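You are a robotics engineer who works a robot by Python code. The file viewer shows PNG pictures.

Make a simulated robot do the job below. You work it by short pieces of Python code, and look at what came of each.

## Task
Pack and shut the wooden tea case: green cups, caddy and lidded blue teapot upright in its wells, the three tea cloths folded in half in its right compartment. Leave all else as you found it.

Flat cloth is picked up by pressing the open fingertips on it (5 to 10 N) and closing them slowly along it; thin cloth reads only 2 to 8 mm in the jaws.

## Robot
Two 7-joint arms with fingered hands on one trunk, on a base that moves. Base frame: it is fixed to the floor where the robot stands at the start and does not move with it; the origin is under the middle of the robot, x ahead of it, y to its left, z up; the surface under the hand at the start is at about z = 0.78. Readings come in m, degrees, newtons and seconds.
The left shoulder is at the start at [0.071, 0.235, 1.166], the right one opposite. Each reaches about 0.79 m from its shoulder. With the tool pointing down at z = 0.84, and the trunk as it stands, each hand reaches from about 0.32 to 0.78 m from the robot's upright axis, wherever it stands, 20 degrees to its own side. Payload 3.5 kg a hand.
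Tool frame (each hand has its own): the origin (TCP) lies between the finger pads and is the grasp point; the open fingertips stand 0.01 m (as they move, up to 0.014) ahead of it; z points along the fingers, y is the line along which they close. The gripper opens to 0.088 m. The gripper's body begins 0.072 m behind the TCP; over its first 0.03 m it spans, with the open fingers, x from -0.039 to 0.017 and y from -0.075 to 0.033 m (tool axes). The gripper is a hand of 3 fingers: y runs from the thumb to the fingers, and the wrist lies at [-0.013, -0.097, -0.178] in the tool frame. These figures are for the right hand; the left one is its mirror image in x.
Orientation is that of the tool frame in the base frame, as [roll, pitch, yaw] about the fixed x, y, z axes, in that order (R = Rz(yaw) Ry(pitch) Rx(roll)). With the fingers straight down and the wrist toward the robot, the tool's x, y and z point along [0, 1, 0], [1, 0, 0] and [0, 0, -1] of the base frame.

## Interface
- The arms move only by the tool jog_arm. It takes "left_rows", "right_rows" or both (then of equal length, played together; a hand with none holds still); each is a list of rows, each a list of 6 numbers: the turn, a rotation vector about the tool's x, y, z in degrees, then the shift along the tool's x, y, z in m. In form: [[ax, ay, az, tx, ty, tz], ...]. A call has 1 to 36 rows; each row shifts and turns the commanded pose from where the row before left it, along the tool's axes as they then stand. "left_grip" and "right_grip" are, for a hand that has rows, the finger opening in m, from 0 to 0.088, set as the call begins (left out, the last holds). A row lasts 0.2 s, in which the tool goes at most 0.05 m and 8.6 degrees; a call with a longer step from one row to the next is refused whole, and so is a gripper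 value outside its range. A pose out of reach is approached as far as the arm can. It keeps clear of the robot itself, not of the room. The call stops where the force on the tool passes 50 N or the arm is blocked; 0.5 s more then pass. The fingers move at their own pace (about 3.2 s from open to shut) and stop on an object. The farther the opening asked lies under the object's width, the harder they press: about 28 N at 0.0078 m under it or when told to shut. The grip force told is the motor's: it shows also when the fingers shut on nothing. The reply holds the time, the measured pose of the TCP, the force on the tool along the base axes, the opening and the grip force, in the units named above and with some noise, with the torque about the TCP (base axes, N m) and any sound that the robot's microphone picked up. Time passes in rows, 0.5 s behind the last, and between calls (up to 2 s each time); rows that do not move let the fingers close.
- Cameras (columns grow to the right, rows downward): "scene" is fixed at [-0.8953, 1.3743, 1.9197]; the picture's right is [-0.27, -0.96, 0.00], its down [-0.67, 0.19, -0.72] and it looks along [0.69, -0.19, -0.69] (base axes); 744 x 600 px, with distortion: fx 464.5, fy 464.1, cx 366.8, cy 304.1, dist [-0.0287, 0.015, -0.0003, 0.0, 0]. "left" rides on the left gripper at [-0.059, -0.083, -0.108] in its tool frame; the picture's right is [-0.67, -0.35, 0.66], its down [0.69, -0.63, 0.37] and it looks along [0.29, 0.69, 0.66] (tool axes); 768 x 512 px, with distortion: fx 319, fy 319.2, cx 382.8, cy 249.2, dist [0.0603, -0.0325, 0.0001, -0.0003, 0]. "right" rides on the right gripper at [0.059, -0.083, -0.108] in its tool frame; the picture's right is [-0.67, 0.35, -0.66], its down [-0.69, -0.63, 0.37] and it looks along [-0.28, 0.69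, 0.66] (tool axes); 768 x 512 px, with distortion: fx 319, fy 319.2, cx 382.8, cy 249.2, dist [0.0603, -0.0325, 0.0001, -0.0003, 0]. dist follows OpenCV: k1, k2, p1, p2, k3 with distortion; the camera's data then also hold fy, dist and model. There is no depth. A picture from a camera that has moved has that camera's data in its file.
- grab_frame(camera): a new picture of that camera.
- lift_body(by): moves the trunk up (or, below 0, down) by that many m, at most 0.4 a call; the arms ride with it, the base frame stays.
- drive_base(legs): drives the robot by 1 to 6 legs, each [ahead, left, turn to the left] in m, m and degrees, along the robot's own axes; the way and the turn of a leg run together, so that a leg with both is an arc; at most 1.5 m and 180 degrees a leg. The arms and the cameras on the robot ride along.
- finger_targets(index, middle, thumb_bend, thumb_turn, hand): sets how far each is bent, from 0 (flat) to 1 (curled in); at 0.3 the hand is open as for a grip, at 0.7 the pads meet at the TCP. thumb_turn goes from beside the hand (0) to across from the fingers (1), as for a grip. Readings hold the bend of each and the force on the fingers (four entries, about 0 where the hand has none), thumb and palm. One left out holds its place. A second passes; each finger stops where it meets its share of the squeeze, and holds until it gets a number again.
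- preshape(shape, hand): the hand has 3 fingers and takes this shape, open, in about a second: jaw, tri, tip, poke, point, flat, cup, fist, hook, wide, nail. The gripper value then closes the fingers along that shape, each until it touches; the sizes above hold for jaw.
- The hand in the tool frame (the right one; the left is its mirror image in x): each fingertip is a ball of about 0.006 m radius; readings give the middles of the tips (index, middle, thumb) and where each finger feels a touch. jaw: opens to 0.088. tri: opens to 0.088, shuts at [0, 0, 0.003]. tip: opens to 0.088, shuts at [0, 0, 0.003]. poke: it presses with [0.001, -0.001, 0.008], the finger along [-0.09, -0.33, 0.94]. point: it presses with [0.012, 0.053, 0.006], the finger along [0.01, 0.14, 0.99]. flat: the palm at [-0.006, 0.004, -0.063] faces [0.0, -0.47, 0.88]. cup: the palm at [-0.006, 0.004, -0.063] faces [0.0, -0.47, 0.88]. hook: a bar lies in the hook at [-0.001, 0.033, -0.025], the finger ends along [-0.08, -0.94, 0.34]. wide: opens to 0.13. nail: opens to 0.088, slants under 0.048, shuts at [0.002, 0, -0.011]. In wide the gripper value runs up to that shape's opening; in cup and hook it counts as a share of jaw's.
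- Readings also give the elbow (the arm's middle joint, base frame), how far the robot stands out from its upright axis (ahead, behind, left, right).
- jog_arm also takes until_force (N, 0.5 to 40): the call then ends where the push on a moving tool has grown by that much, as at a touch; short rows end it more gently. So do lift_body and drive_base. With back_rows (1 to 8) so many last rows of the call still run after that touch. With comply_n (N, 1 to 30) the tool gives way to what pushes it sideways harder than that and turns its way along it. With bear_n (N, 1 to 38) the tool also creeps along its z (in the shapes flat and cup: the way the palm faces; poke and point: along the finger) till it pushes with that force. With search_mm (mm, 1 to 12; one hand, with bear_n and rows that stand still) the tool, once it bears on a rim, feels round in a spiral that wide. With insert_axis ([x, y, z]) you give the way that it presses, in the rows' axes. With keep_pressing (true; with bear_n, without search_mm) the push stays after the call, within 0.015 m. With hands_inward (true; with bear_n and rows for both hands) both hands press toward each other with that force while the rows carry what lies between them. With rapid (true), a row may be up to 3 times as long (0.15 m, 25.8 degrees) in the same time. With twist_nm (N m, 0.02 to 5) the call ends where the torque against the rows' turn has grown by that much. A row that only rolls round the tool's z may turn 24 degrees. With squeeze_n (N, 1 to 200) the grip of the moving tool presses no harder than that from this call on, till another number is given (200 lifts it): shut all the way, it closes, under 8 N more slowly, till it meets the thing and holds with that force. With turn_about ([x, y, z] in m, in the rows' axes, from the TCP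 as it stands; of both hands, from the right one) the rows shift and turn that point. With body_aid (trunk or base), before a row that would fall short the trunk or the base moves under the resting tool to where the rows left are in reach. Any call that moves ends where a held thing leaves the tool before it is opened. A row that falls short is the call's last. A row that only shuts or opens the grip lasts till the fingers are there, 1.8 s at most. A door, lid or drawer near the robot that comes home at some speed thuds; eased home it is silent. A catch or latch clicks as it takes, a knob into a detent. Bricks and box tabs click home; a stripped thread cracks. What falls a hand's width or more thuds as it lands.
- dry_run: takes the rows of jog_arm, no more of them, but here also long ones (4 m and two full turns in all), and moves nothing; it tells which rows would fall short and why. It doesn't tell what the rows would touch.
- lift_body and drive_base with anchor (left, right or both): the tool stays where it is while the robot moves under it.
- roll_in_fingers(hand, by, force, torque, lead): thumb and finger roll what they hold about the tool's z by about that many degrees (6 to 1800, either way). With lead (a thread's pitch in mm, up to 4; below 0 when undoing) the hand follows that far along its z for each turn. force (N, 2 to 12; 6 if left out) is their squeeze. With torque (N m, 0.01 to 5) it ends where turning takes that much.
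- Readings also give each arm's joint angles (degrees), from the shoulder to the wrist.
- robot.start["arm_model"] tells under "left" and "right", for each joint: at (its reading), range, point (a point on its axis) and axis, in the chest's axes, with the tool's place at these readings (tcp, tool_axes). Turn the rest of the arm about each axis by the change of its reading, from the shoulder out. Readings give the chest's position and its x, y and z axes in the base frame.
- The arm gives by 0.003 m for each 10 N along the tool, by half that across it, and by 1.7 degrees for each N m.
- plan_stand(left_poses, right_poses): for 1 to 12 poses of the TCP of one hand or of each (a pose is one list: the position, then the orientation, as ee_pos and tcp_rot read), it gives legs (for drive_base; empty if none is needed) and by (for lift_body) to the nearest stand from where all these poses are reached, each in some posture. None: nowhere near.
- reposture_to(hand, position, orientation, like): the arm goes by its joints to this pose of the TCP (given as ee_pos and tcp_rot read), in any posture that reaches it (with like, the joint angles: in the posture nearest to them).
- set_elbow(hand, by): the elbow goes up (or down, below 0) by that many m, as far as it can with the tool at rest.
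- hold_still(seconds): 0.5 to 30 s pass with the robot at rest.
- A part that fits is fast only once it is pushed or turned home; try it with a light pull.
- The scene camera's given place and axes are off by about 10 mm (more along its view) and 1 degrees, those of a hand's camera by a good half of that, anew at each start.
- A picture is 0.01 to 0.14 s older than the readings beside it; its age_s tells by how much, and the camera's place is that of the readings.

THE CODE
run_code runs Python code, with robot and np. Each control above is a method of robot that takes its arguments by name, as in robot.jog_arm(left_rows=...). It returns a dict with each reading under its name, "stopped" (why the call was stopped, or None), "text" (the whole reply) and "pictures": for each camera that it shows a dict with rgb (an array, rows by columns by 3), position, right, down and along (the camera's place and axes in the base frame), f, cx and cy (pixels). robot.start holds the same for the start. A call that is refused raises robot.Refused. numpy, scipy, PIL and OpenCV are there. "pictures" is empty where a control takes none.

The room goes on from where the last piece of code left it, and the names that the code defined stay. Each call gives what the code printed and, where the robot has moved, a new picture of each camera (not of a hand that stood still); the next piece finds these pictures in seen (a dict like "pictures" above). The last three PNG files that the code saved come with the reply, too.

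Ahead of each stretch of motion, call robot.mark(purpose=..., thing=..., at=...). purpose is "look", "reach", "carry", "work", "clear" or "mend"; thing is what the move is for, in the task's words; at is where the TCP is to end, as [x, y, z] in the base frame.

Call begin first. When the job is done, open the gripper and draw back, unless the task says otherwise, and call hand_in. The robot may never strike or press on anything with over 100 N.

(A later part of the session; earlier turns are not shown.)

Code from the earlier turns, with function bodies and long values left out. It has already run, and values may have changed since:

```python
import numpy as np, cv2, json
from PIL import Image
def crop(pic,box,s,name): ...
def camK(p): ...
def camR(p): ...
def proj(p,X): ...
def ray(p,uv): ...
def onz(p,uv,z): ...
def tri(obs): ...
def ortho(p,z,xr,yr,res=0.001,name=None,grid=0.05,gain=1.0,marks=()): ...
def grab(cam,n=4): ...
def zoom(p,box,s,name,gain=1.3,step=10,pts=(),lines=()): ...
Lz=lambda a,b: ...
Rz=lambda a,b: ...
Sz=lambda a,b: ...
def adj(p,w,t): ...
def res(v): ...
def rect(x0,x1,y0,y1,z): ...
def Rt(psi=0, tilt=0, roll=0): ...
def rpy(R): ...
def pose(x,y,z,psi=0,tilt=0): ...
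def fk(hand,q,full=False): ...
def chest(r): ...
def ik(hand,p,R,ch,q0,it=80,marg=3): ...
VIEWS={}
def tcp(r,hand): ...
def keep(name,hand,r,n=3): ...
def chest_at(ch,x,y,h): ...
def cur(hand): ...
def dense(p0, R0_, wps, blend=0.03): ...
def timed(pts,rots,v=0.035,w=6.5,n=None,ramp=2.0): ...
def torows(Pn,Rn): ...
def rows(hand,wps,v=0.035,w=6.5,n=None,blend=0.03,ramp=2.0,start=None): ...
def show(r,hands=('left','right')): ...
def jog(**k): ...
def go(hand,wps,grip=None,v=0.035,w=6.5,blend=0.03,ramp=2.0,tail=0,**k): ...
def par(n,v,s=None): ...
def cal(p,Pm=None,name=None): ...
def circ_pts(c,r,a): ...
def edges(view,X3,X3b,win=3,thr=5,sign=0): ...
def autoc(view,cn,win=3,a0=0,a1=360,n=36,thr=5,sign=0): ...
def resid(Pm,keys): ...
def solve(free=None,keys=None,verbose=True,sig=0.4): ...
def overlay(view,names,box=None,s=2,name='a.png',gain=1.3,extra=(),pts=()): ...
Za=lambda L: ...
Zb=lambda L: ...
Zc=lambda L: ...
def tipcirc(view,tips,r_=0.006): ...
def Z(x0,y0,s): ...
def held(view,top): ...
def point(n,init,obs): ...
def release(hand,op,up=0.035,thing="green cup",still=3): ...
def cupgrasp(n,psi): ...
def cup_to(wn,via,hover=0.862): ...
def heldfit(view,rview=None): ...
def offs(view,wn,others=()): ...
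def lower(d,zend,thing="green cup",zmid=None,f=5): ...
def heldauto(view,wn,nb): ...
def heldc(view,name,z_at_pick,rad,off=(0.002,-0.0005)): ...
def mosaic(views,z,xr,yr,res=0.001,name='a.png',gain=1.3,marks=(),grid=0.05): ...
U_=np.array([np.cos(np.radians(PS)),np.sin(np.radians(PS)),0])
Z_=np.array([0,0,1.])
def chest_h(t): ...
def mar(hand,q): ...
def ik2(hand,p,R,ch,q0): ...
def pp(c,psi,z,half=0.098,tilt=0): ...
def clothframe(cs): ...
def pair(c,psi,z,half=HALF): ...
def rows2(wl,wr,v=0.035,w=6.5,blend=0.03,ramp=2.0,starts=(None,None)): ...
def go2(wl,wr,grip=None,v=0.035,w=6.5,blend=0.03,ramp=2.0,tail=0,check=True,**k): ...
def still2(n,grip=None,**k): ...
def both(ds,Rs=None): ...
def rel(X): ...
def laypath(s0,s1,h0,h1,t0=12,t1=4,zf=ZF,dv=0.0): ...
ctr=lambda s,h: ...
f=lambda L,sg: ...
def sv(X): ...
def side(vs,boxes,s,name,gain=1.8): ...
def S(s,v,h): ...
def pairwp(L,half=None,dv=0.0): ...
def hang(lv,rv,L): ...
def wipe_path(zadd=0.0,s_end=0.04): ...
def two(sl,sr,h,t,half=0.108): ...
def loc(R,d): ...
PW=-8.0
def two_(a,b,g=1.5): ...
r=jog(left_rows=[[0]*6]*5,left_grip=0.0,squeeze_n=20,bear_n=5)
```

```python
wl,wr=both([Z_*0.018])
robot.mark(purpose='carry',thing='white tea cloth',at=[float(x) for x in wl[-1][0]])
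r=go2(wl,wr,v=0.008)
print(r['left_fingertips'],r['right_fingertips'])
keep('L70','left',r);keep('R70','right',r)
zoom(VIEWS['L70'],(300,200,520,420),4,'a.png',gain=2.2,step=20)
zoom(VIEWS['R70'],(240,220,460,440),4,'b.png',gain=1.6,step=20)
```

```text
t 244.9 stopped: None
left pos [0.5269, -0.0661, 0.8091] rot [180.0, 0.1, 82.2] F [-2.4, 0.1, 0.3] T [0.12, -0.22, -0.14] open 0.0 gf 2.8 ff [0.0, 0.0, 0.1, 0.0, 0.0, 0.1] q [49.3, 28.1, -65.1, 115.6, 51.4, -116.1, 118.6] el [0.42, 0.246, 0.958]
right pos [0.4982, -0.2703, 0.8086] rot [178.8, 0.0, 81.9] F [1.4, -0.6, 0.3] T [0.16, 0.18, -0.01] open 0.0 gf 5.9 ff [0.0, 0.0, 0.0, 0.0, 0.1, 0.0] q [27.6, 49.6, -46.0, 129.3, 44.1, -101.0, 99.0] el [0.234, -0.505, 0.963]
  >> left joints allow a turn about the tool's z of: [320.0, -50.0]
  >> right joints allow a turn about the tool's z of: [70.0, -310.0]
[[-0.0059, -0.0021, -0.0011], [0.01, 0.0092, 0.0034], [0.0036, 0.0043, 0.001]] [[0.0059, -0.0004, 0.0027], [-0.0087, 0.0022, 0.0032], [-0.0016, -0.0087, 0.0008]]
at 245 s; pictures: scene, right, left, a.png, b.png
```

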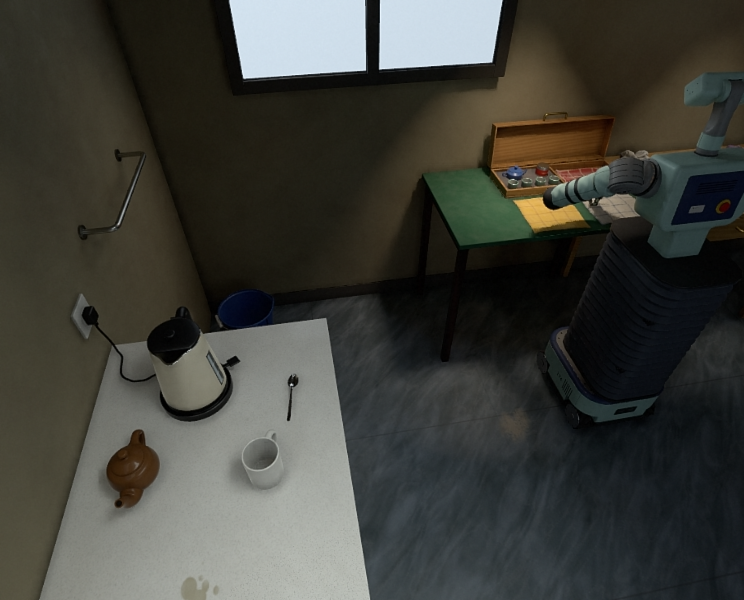

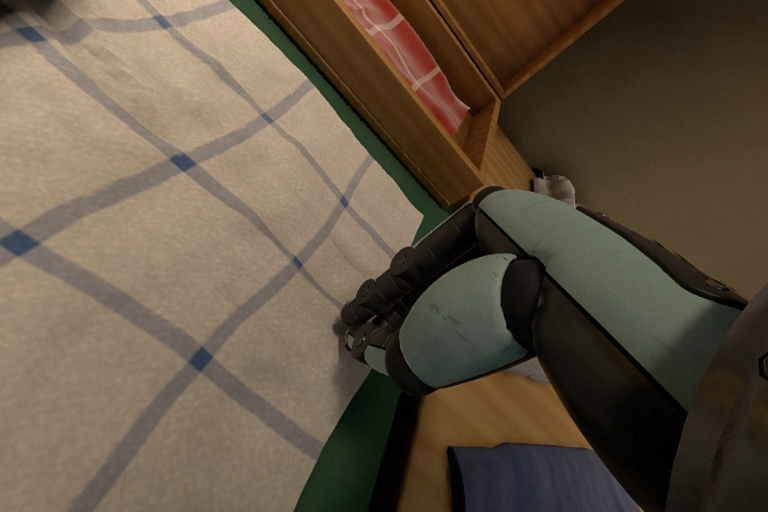

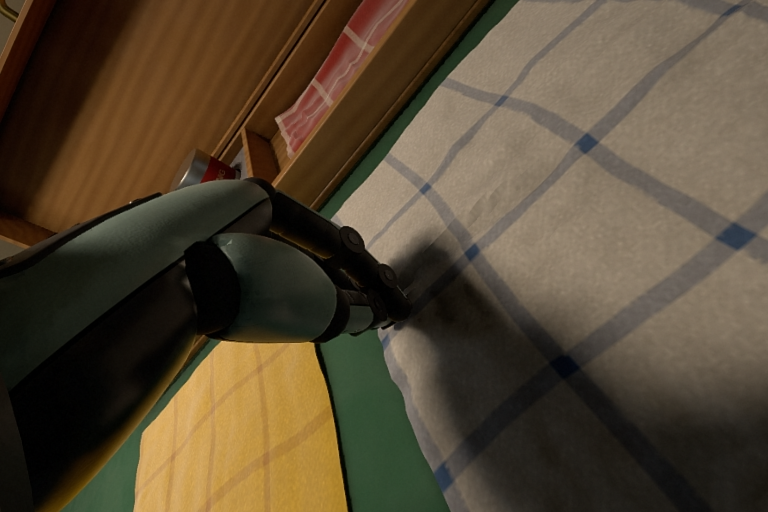

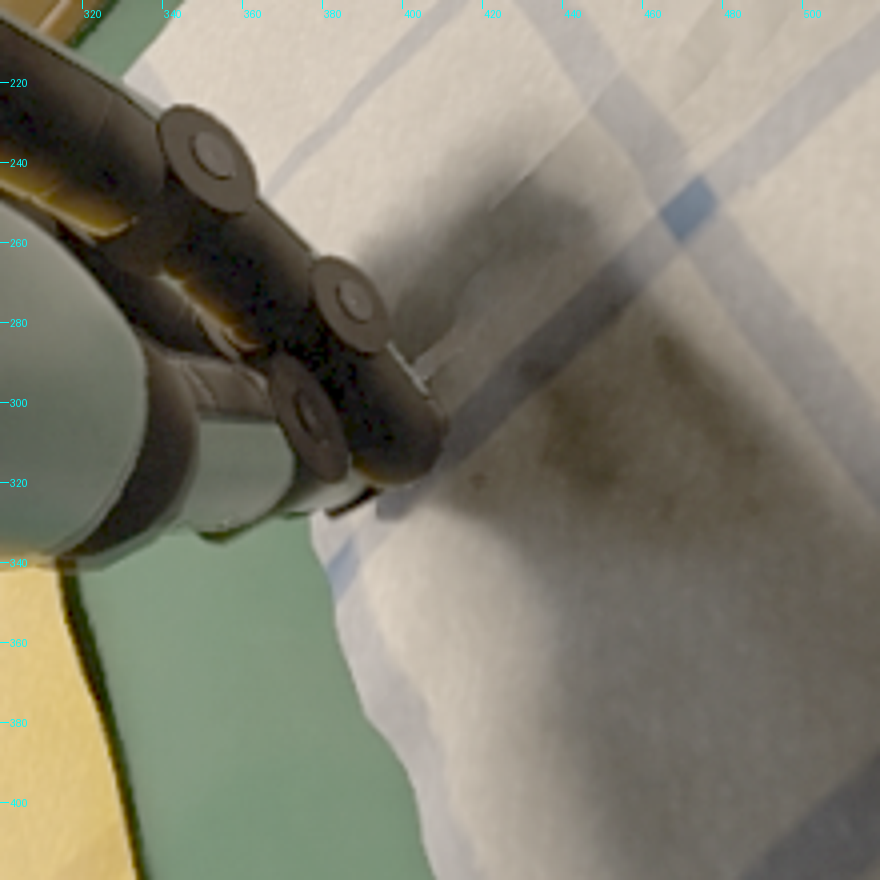

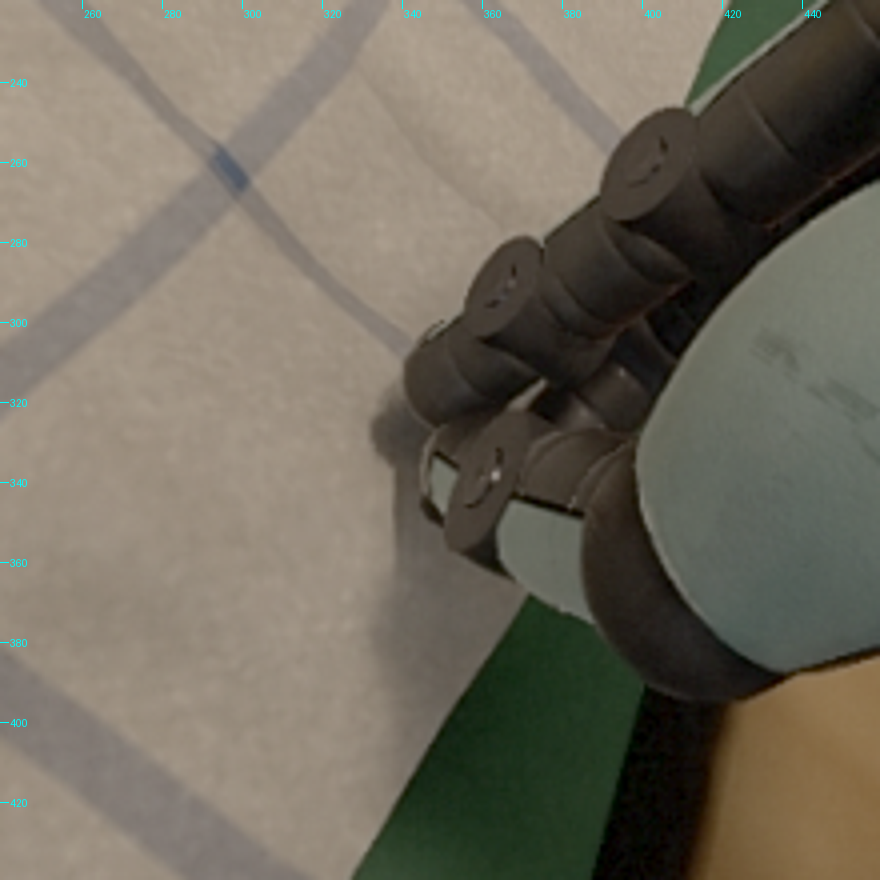

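```python
mosaic(['L70','R70'],0.7845,(0.42,0.68),(-0.32,-0.02),0.0004,'c.png',gain=1.6,grid=0.02,marks=[cur('left')[0][:2],cur('right')[0][:2]])
hang('L70','R70',[('m1',(473,252),(29,34)),('m0',(586,144),(181,161)),('m-1',(735,8),(298,263)),('n0',(736,236),(18,242)),('f0',(501,101),(267,117))])
```

```text
m1 [ 0.335  0.048 -0.004] 1.1
m0 [ 0.333 -0.014 -0.005] 1.0
m-1 [ 0.335 -0.079 -0.006] 1.5
n0 [ 0.391 -0.01  -0.007] 1.8
f0 [ 0.272 -0.017 -0.007] 1.1
at 245 s; pictures: c.png
```

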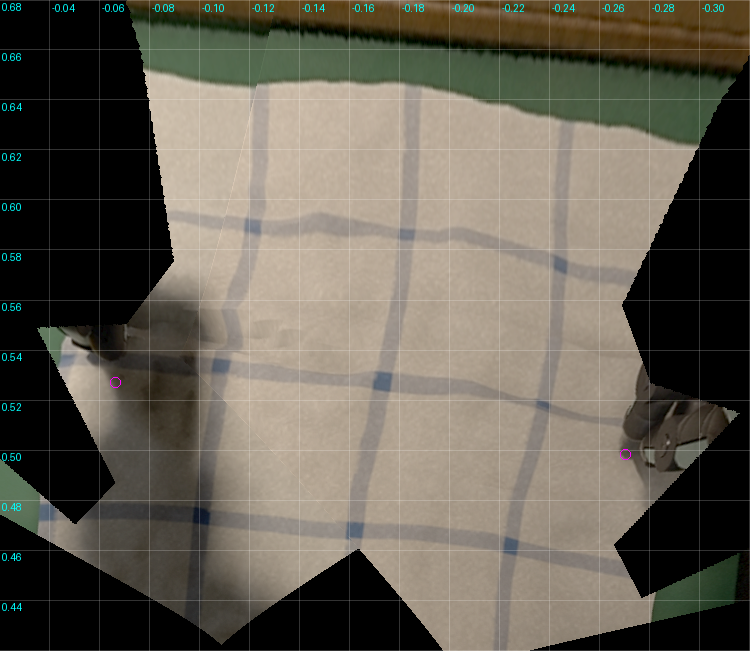

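```python
gl3=np.array([0.5275,-0.0665,0]);gr3=np.array([0.503,-0.271,0])
robot.mark(purpose='mend',thing='white tea cloth',at=[float(x) for x in gl3+Z_*0.79])
a,b=rows2([(gl3+Z_*0.7915,Rt(PW,0))],[(gr3+Z_*0.7915,Rt(PW,0.4))],v=0.006)
a=[[0]*6]*8+a;b=[[0]*6]*8+b
r=jog(left_rows=a,right_rows=b,left_grip=0.066,right_grip=0.066)
r=still2(5,bear_n=9)
for h in('left','right'):
    p,R=cur(h);print(h,[(p+R@np.array(t)).round(4) for t in r[h+'_fingertips']])
r=still2(14,grip=0.013,squeeze_n=7,bear_n=9)
print(r['left_fingertips'],r['right_fingertips'])
keep('L71','left',r);keep('R71','right',r)
zoom(VIEWS['L71'],(300,200,520,420),4,'a.png',gain=2.2,step=20)
zoom(VIEWS['R71'],(240,220,460,440),4,'b.png',gain=1.6,step=20)
mosaic(['L71','R71'],0.7845,(0.42,0.68),(-0.32,-0.02),0.0004,'c.png',gain=1.6,grid=0.02)
```

```text
t 249.1 stopped: None
left pos [0.5275, -0.0671, 0.7911] rot [179.9, 0.1, 82.3] F [-0.1, 1.9, 2.4] T [0.01, 0.08, -0.04] open 0.0665 gf 0.0 ff [0.1, 0.0, 0.0, 0.0, 0.1, 0.1] q [48.5, 27.9, -66.8, 113.1, 47.8, -112.2, 117.4] el [0.416, 0.246, 0.954]
right pos [0.5033, -0.2716, 0.7917] rot [179.3, -0.1, 81.9] F [-0.2, 0.3, 2.0] T [0.01, 0.21, 0.01] open 0.0662 gf 0.0 ff [0.0, 0.0, 0.1, 0.1, 0.1, 0.1] q [27.4, 49.0, -47.0, 126.0, 41.7, -97.1, 97.1] el [0.234, -0.503, 0.959]
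  >> left joints allow a turn about the tool's z of: [80.0, -50.0]
  >> right joints allow a turn about the tool's z of: [70.0, -310.0]
t 250.6 stopped: None
left pos [0.5276, -0.0669, 0.7896] rot [179.5, 0.0, 82.2] F [0.4, -0.1, 9.5] T [0.27, -0.07, -0.02] open 0.0651 gf 0.0 ff [0.0, 0.1, 0.0, 0.0, 0.0, 0.0] q [48.4, 27.8, -67.2, 112.7, 46.9, -111.5, 117.1] el [0.416, 0.246, 0.953]
right pos [0.5028, -0.2717, 0.79] rot [179.2, 0.0, 81.9] F [-2.1, 0.5, 9.2] T [-0.21, -0.15, -0.09] open 0.0646 gf 0.0 ff [0.0, 0.0, 0.1, 0.0, 0.1, 0.0] q [27.3, 48.8, -47.2, 125.5, 41.3, -96.5, 96.8] el [0.233, -0.502, 0.959]
  >> left_mean force: [0.09, 0.16, 6.88]
  >> right_mean force: [-1.19, 0.62, 6.6]
  >> left joints allow a turn about the tool's z of: [70.0, -50.0]
  >> right joints allow a turn about the tool's z of: [80.0, -310.0]
left [array([ 0.5651, -0.0783,  0.7872]), array([ 0.5668, -0.063 ,  0.7873]), array([ 0.4878, -0.0611,  0.7874])]
right [array([ 0.5423, -0.2723,  0.7877]), array([ 0.5409, -0.2865,  0.7869]), array([ 0.4636, -0.2665,  0.7873])]
t 254.9 stopped: None
left pos [0.5292, -0.0668, 0.7899] rot [179.3, 0.0, 82.2] F [2.8, -2.0, 8.8] T [0.38, -0.49, 0.07] open 0.0198 gf 7.3 ff [0.1, 0.1, 0.0, 0.0, 0.1, 0.0] q [48.3, 27.9, -67.0, 112.8, 46.7, -111.6, 117.0] el [0.416, 0.246, 0.953]
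right pos [0.505, -0.2713, 0.7902] rot [178.9, 0.1, 82.0] F [4.6, 1.4, 9.2] T [-0.29, -0.34, -0.25] open 0.0221 gf 7.5 ff [0.1, 0.1, 0.1, 0.0, 0.0, 0.1] q [27.3, 48.7, -47.2, 125.5, 40.7, -96.5, 96.7] el [0.233, -0.502, 0.958]
  >> left_mean force: [3.17, -0.57, 8.62]
  >> right_mean force: [1.32, 1.38, 8.78]
  >> left joints allow a turn about the tool's z of: [70.0, -50.0]
  >> right joints allow a turn about the tool's z of: [80.0, -310.0]
[[-0.0044, 0.0005, 0.0022], [0.0091, 0.0273, 0.0026], [-0.0006, -0.011, 0.0007]] [[0.0039, 0.0047, 0.0017], [-0.0092, 0.0281, 0.0033], [0.0014, -0.0098, 0.0011]]
at 255 s; pictures: scene, right, left, a.png, b.png, c.png
```

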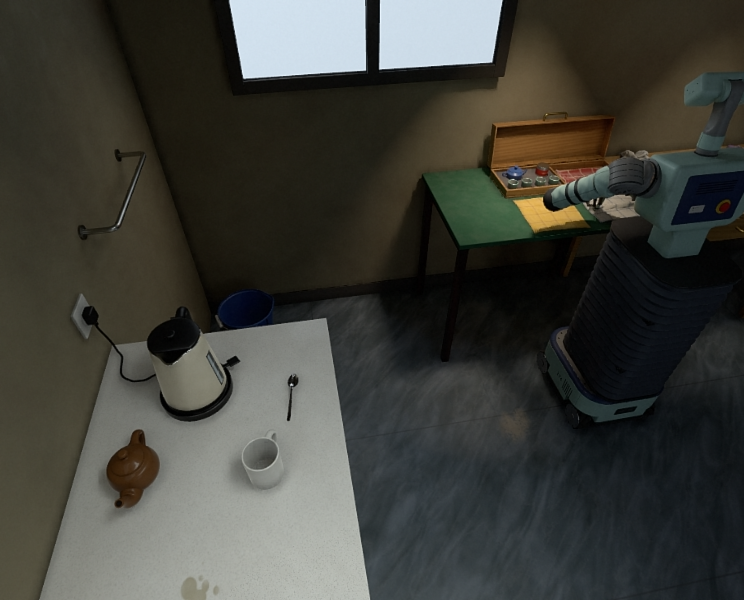

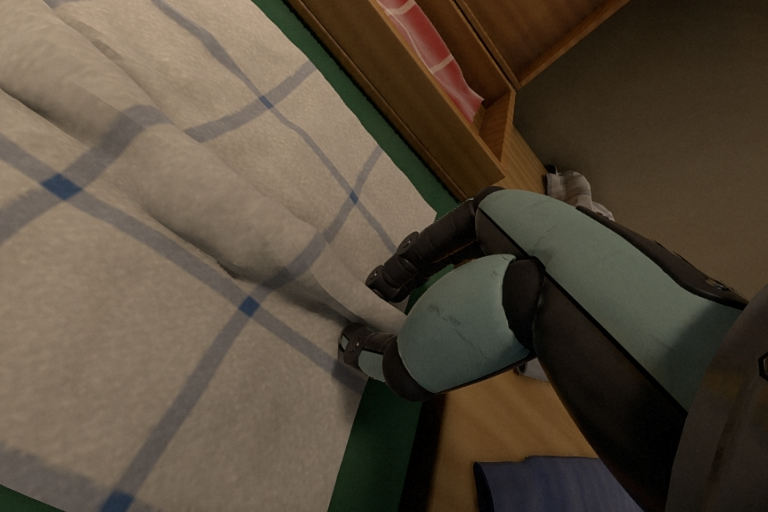

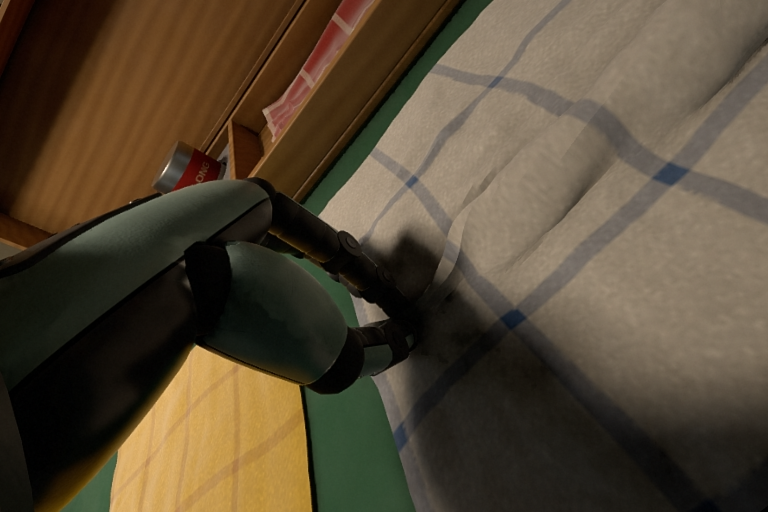

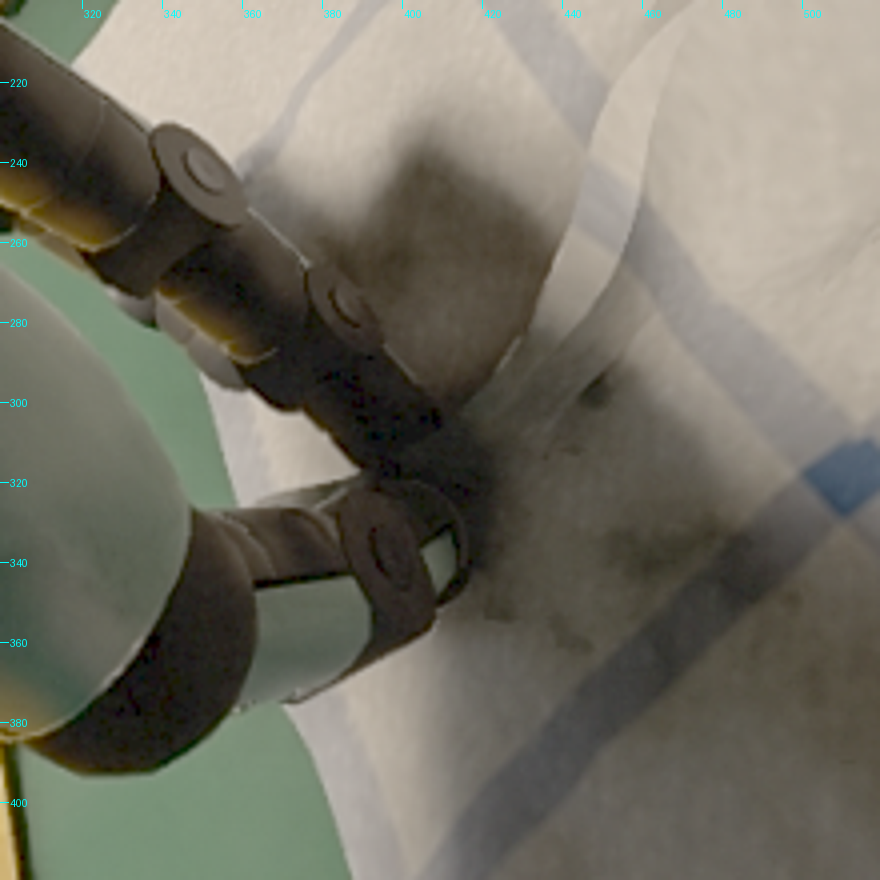

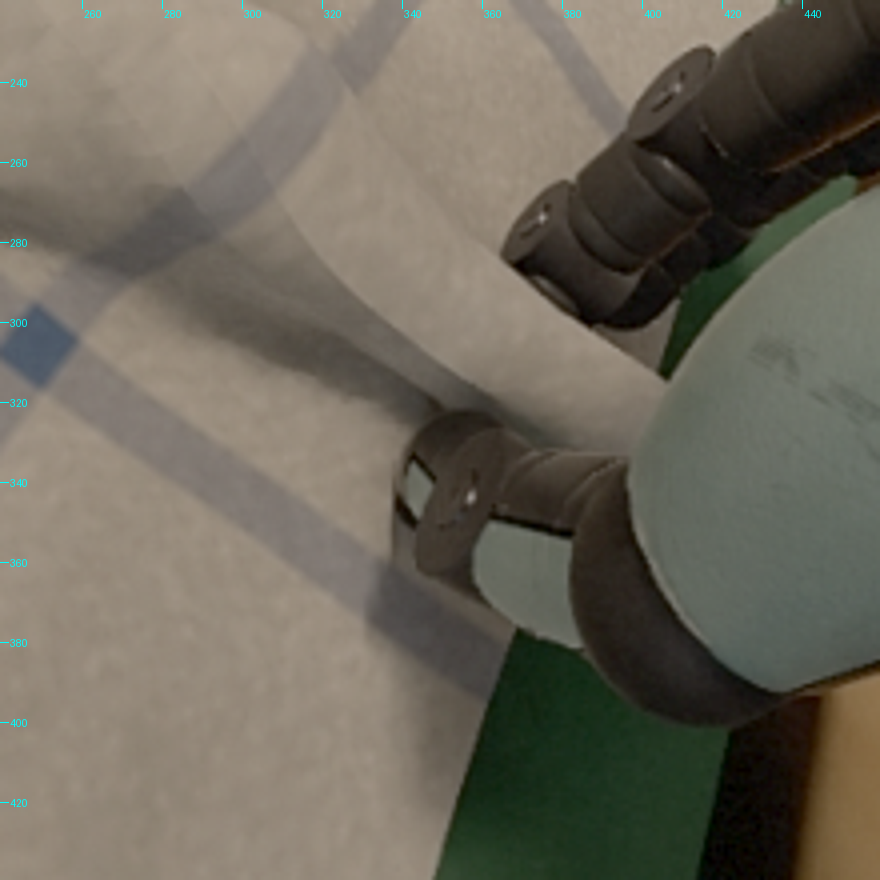

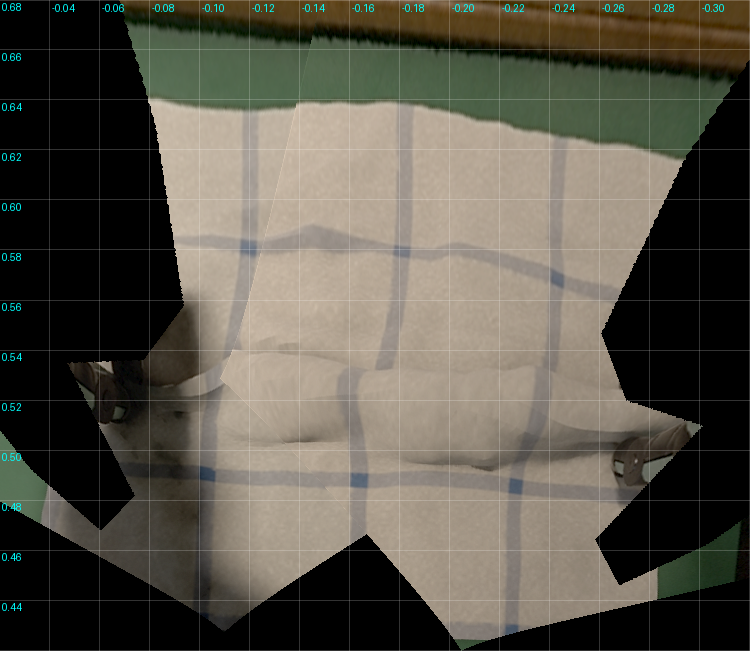

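```python
r=still2(6,grip=0.0,squeeze_n=20,bear_n=5)
print(r['left_fingertips'],r['right_fingertips'])
keep('L72','left',r);keep('R72','right',r)
zoom(VIEWS['L72'],(300,200,520,420),4,'a.png',gain=2.2,step=20)
zoom(VIEWS['R72'],(240,220,460,440),4,'b.png',gain=1.6,step=20)
mosaic(['L72','R72'],0.7845,(0.42,0.68),(-0.32,-0.02),0.0004,'c.png',gain=1.6,grid=0.02)
```

```text
t 256.6 stopped: None
left pos [0.5269, -0.0667, 0.7893] rot [179.9, 0.2, 82.2] F [-4.1, -1.4, 4.9] T [0.13, -0.27, 0.08] open 0.003 gf 19.5 ff [0.0, 0.0, 0.0, 0.0, 0.0, 0.0] q [48.2, 27.9, -66.9, 112.8, 47.3, -111.4, 116.9] el [0.415, 0.247, 0.953]
right pos [0.5032, -0.2701, 0.7899] rot [179.4, -0.2, 82.0] F [0.7, 2.2, 7.5] T [0.26, -0.05, -0.05] open 0.0057 gf 20.3 ff [0.0, 0.0, 0.0, 0.0, 0.0, 0.1] q [27.3, 48.6, -47.0, 125.4, 41.6, -96.5, 96.7] el [0.234, -0.501, 0.958]
  >> left_mean force: [-1.4, -1.05, 4.19]
  >> right_mean force: [0.76, 1.2, 5.74]
  >> left joints allow a turn about the tool's z of: [80.0, -50.0]
  >> right joints allow a turn about the tool's z of: [80.0, -310.0]
[[-0.0044, 0.0009, 0.0029], [0.0094, 0.0097, 0.001], [0.0005, -0.0081, 0.0015]] [[0.0056, 0.0018, 0.0036], [-0.009, 0.0102, 0.0003], [-0.0017, -0.0061, 0.0]]
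at 257 s; pictures: scene, right, left, a.png, b.png, c.png
```

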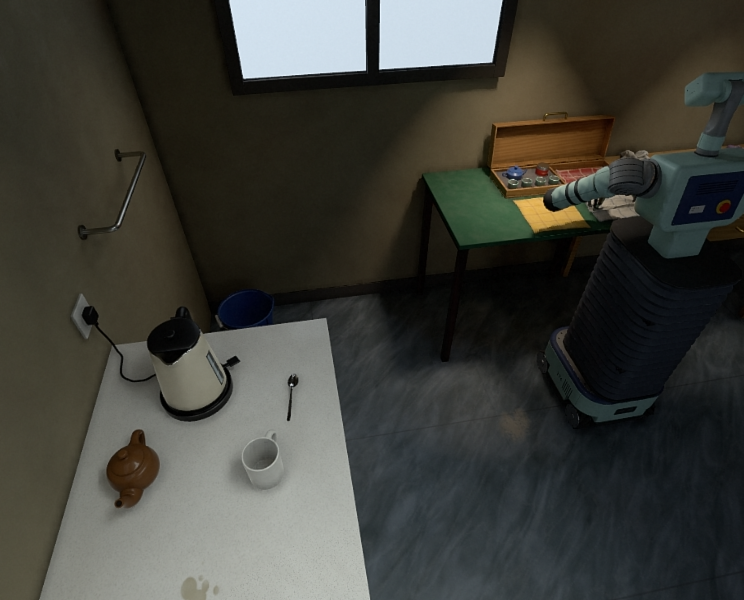

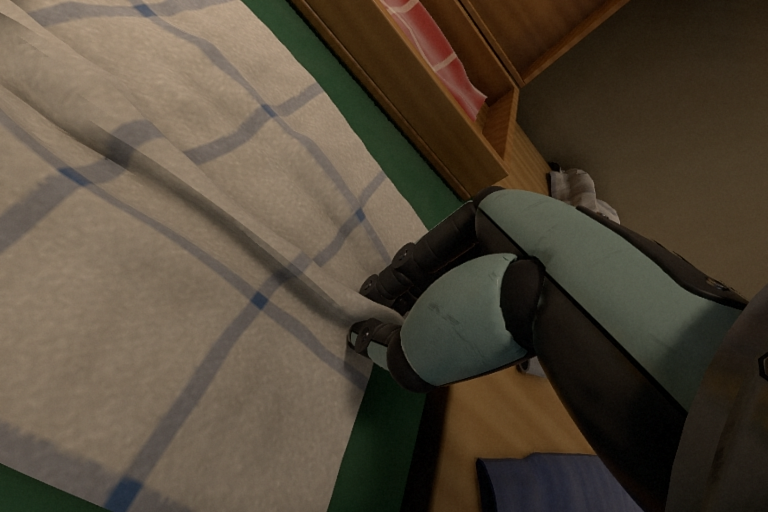

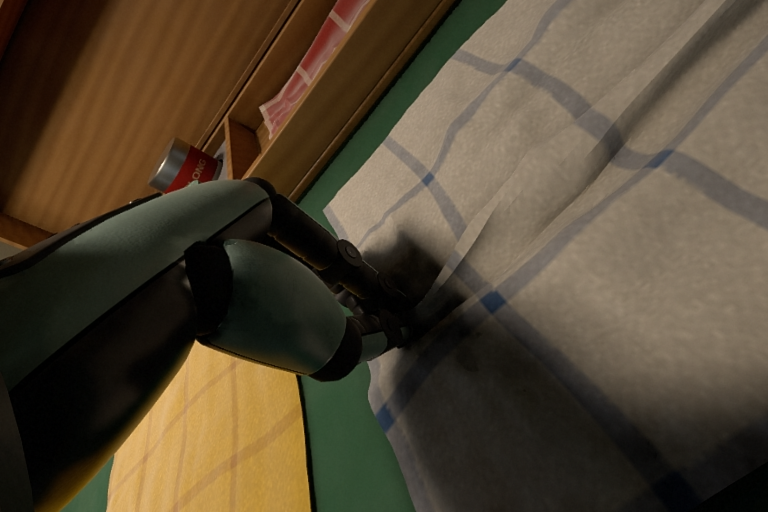

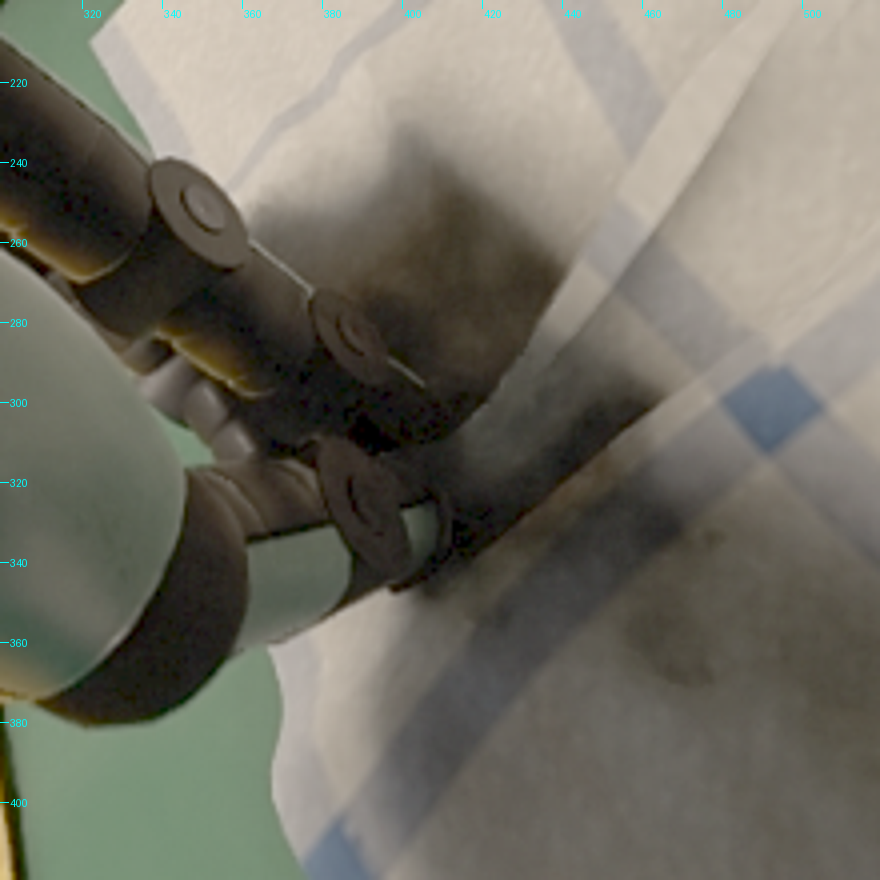

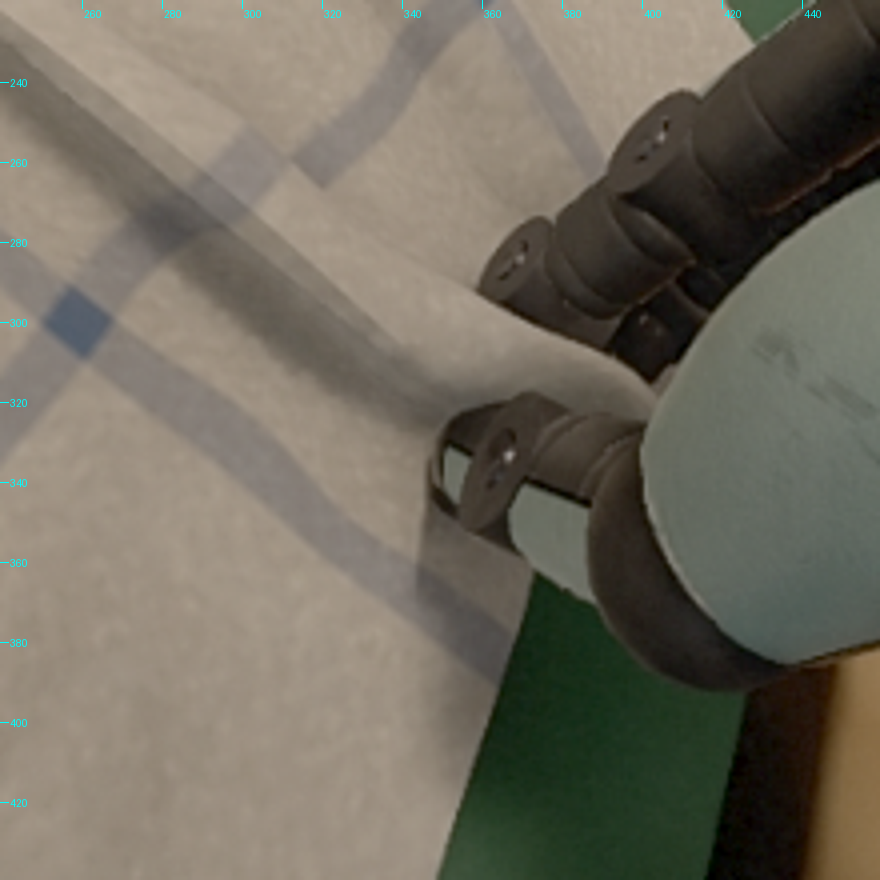

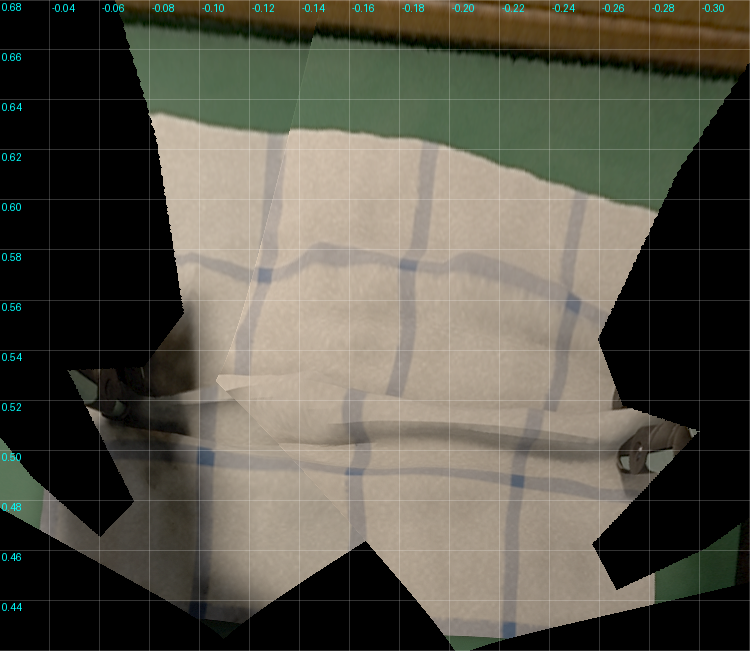

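```python
pl,_=cur('left');pr,_=cur('right');print(sv(pl),sv(pr))
HW=np.linalg.norm((pl-pr)[:2])/2
wl,wr=pairwp([(0.30,0.10,0,0.04,-7),(0.228,0.135,0,0)],half=HW+0.001,dv=-0.002)
wl=[(pl+Z_*0.05+U_*0.004,Rt(PW,0),0.02)]+wl;wr=[(pr+Z_*0.05+U_*0.004,Rt(PW,0),0.02)]+wr
robot.mark(purpose='carry',thing='white tea cloth',at=[float(x) for x in S(0.045,HW,0.026)])
r=go2(wl,wr,v=0.022)
print(r['left_fingertips'],r['right_fingertips'])
keep('L73','left',r);keep('R73','right',r)
```

```text
[ 0.343  0.091 -0.003] [ 0.344 -0.113 -0.002]
t 259.6 stopped: None
left pos [0.6428, -0.0701, 0.9251] rot [-179.9, -0.1, 83.5] F [-1.1, -1.4, 0.7] T [0.04, -0.05, -0.04] open 0.0014 gf 19.8 ff [0.0, 0.1, 0.0, 0.0, 0.0, 0.0] q [64.1, 27.9, -49.0, 102.1, 68.3, -117.6, 105.4] el [0.472, 0.221, 1.025]
right pos [0.62, -0.2752, 0.9233] rot [-179.8, 0.1, 83.5] F [-0.7, 1.4, -0.1] T [0.24, 0.04, -0.05] open 0.0037 gf 20.2 ff [0.0, 0.0, 0.1, 0.1, 0.0, 0.1] q [50.3, 45.4, -35.8, 112.2, 69.8, -109.3, 89.5] el [0.337, -0.479, 1.016]
  >> left joints allow a turn about the tool's z of: [160.0, -40.0]
  >> right joints allow a turn about the tool's z of: [40.0, -150.0]
[[-0.0064, 0.001, 0.0032], [0.0087, 0.008, -0.0005], [-0.0006, -0.0078, 0.0022]] [[0.0056, 0.0018, 0.0036], [-0.0088, 0.0091, 0.0007], [-0.0019, -0.0059, 0.0007]]
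at 261 s; pictures: scene, right, left
```

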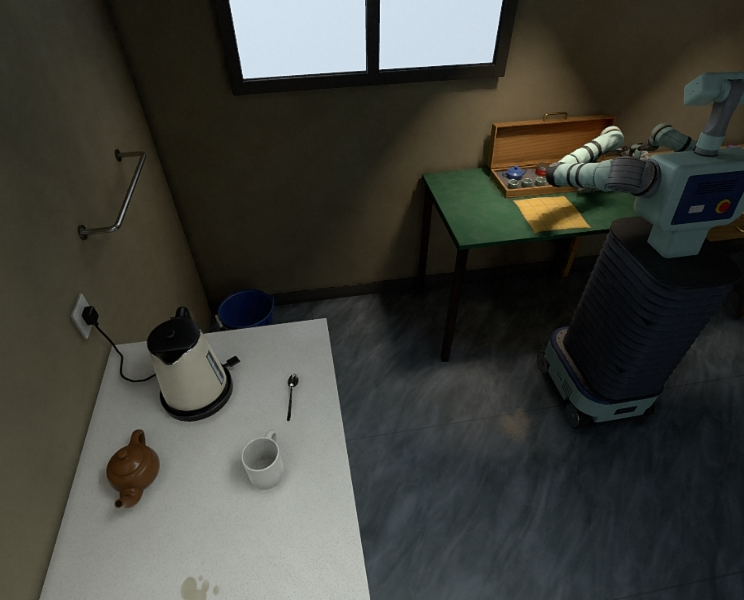

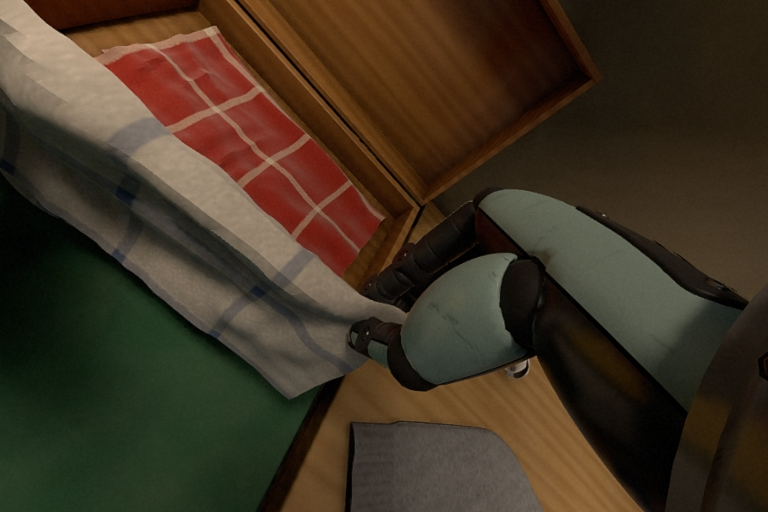

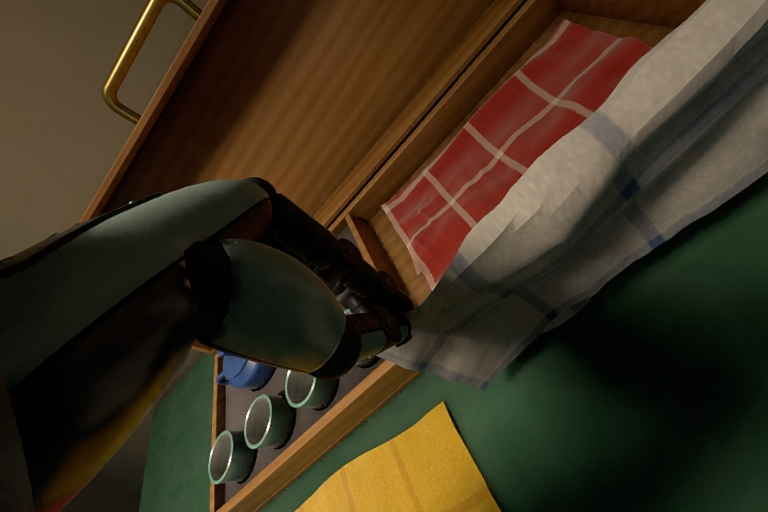

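```python
hang('L73','R73',[('edge0',(657,243),(118,257)),('near0',(630,188),(125,196)),('crest0',(592,119),(160,123)),('edge.06',(552,316),(6,168))])
print(sv(cur('left')[0]),sv(cur('right')[0]))
zoom(VIEWS['L73'],(360,100,768,420),2.5,'a.png',gain=2.2,step=20)
zoom(VIEWS['R73'],(0,100,420,420),2.5,'b.png',gain=2.0,step=20)
```

```text
edge0 [ 0.237 -0.007  0.037] 1.3
near0 [ 0.237 -0.003  0.098] 0.7
crest0 [ 0.23  -0.002  0.138] 3.2
edge.06 [0.234 0.055 0.035] 0.6
[0.227 0.101 0.133] [ 0.228 -0.106  0.131]
at 261 s; pictures: a.png, b.png
```

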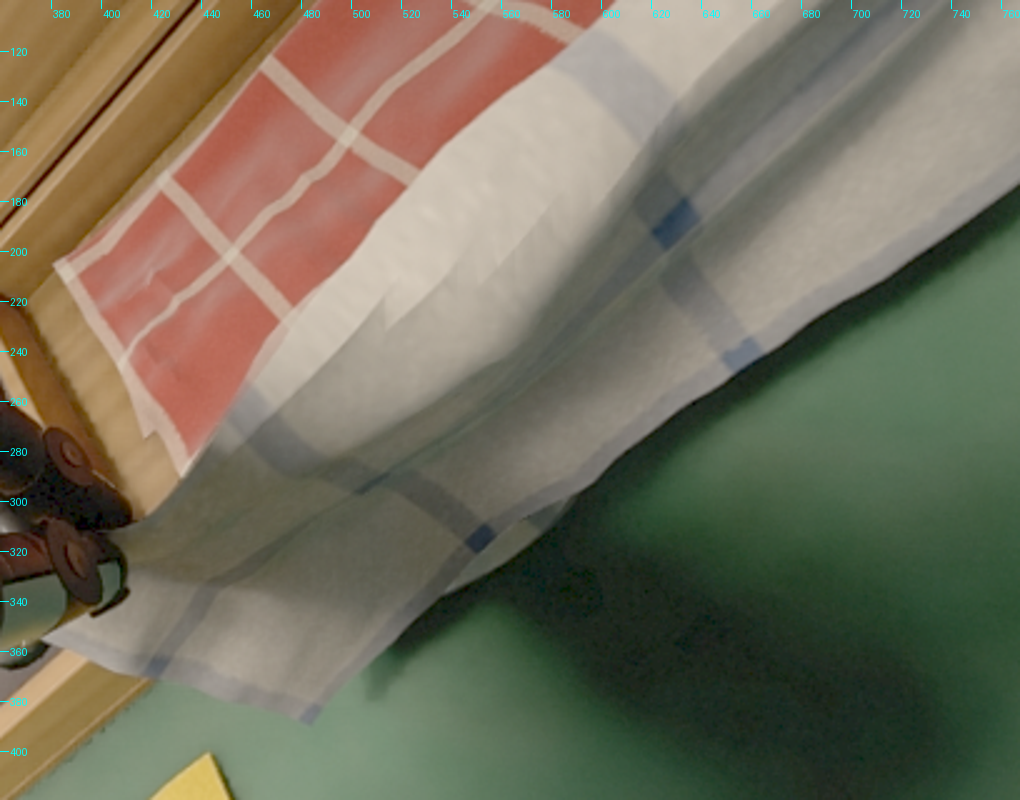

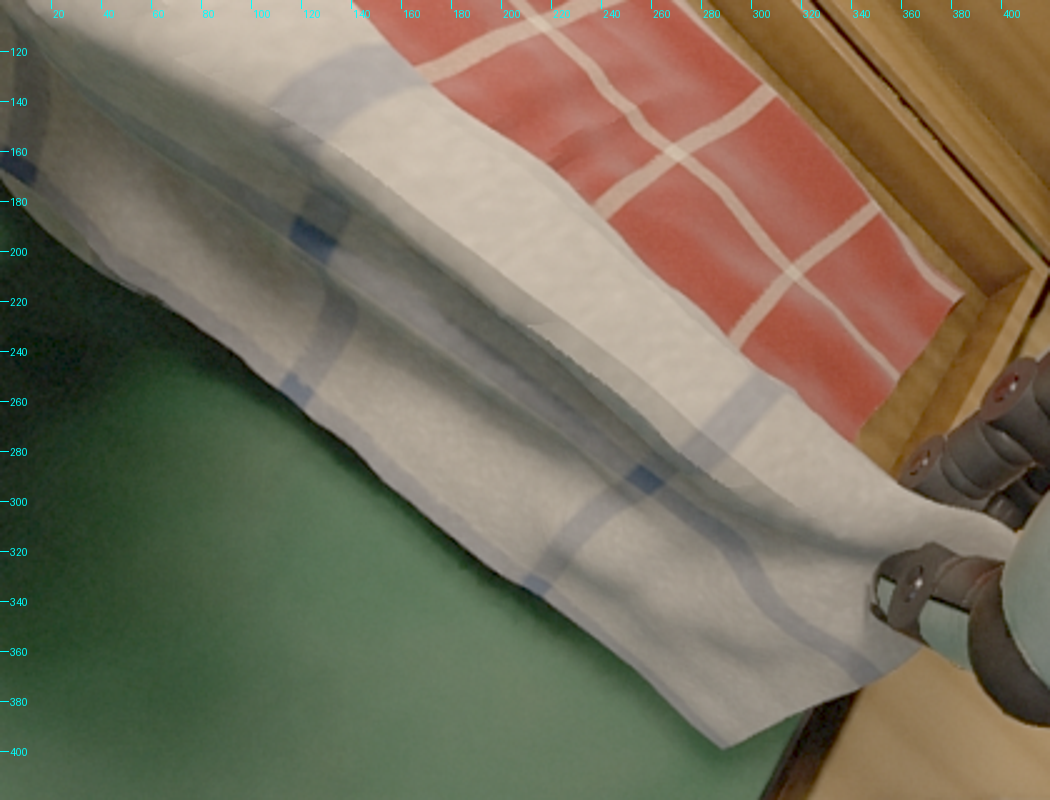

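```python
wl,wr=pairwp([(0.18,0.107,2,0.025),(0.128,0.078,6,0.03),(0.085,0.055,9,0.03),(0.042,0.026,11,0)],dv=-0.001)
r=go2(wl,wr,v=0.014)
keep('L74','left',r);keep('R74','right',r)
```

```text
t 265.3 stopped: None
left pos [0.8284, -0.0883, 0.8177] rot [169.1, 0.0, 83.8] F [-0.5, -3.3, -0.7] T [0.17, -0.07, -0.05] open 0.0014 gf 19.9 ff [0.0, 0.0, 0.0, 0.0, 0.1, 0.0] q [75.0, 8.9, -57.6, 32.7, 36.8, -50.7, 69.5] el [0.474, 0.105, 1.047]
right pos [0.8051, -0.2937, 0.8181] rot [169.0, 0.1, 83.9] F [-1.4, 3.9, -1.8] T [-0.03, -0.31, 0.06] open 0.0037 gf 19.5 ff [0.0, 0.0, 0.0, 0.1, 0.0, 0.0] q [61.9, 26.2, -43.6, 52.8, 38.0, -53.3, 56.1] el [0.4, -0.379, 1.015]
  >> left joints allow a turn about the tool's z of: [20.0, -10.0]
  >> right joints allow a turn about the tool's z of: [50.0, -20.0]
at 265 s; pictures: scene, right, left
```

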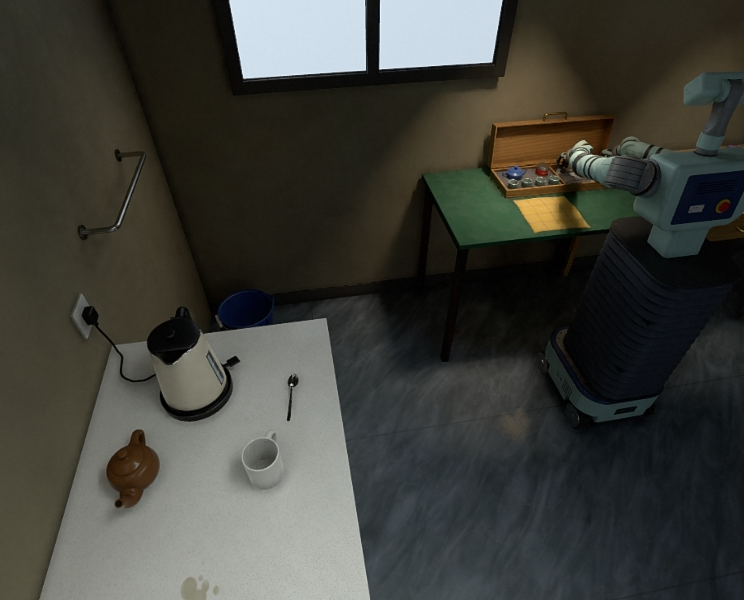

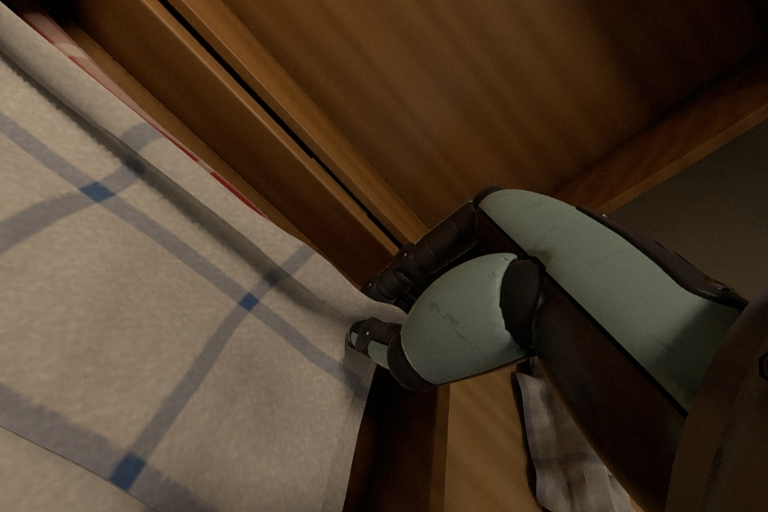

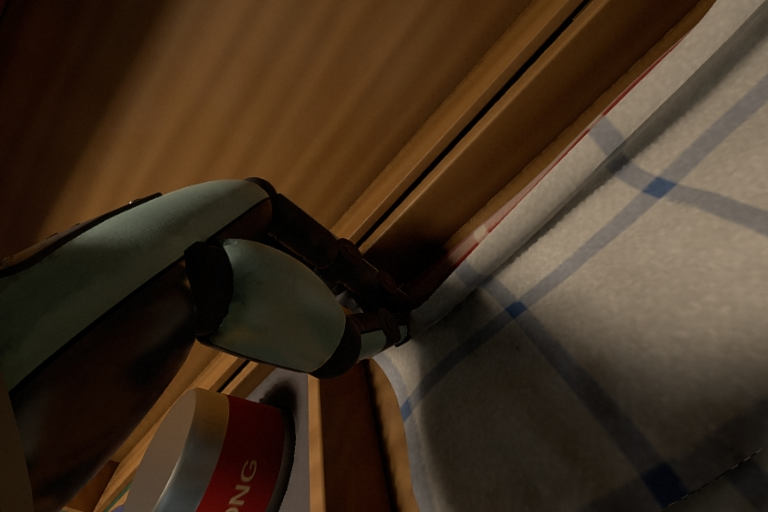

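```python
hang('L74','R74',[('near0',(659,187),(97,192)),('crest0',(599,116),(160,130))])
print(sv(onz(cal('R74'),(124,490),0.802).ravel()),sv(onz(cal('L74'),(668,505),0.802).ravel()))
wl,wr=pairwp([(0.046,0.062,11,0)])
robot.mark(purpose='clear',thing='white tea cloth',at=[float(x) for x in wl[-1][0]])
a,b=rows2(wl,wr,v=0.014)
a=[[0]*6]*5+a;b=[[0]*6]*5+b
r=jog(left_rows=a,right_rows=b,left_grip=0.03,right_grip=0.03)
keep('L75','left',r);keep('R75','right',r)
```

```text
near0 [0.059 0.    0.003] 2.1
crest0 [ 0.045 -0.001  0.031] 1.4
[ 0.12  -0.067  0.01 ] [0.126 0.061 0.01 ]
t 269.0 stopped: None
left pos [0.823, -0.0876, 0.8542] rot [169.1, 0.0, 83.8] F [0.4, 0.3, -1.2] T [-0.04, -0.03, -0.1] open 0.0311 gf 0.0 ff [0.1, 0.0, 0.0, 0.0, 0.0, 0.0] q [75.2, 14.7, -57.8, 45.5, 41.0, -60.6, 74.0] el [0.4841, 0.133, 1.055]
right pos [0.8007, -0.2933, 0.8539] rot [169.0, 0.1, 83.9] F [-0.8, 0.4, -0.9] T [-0.07, -0.09, -0.17] open 0.0306 gf 0.1 ff [0.0, 0.1, 0.0, 0.0, 0.1, 0.0] q [62.6, 29.6, -43.1, 60.4, 41.9, -60.7, 58.9] el [0.399, -0.395, 1.024]
  >> left joints allow a turn about the tool's z of: [30.0, -30.0]
  >> right joints allow a turn about the tool's z of: [60.0, -60.0]
at 269 s; pictures: scene, right, left
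```

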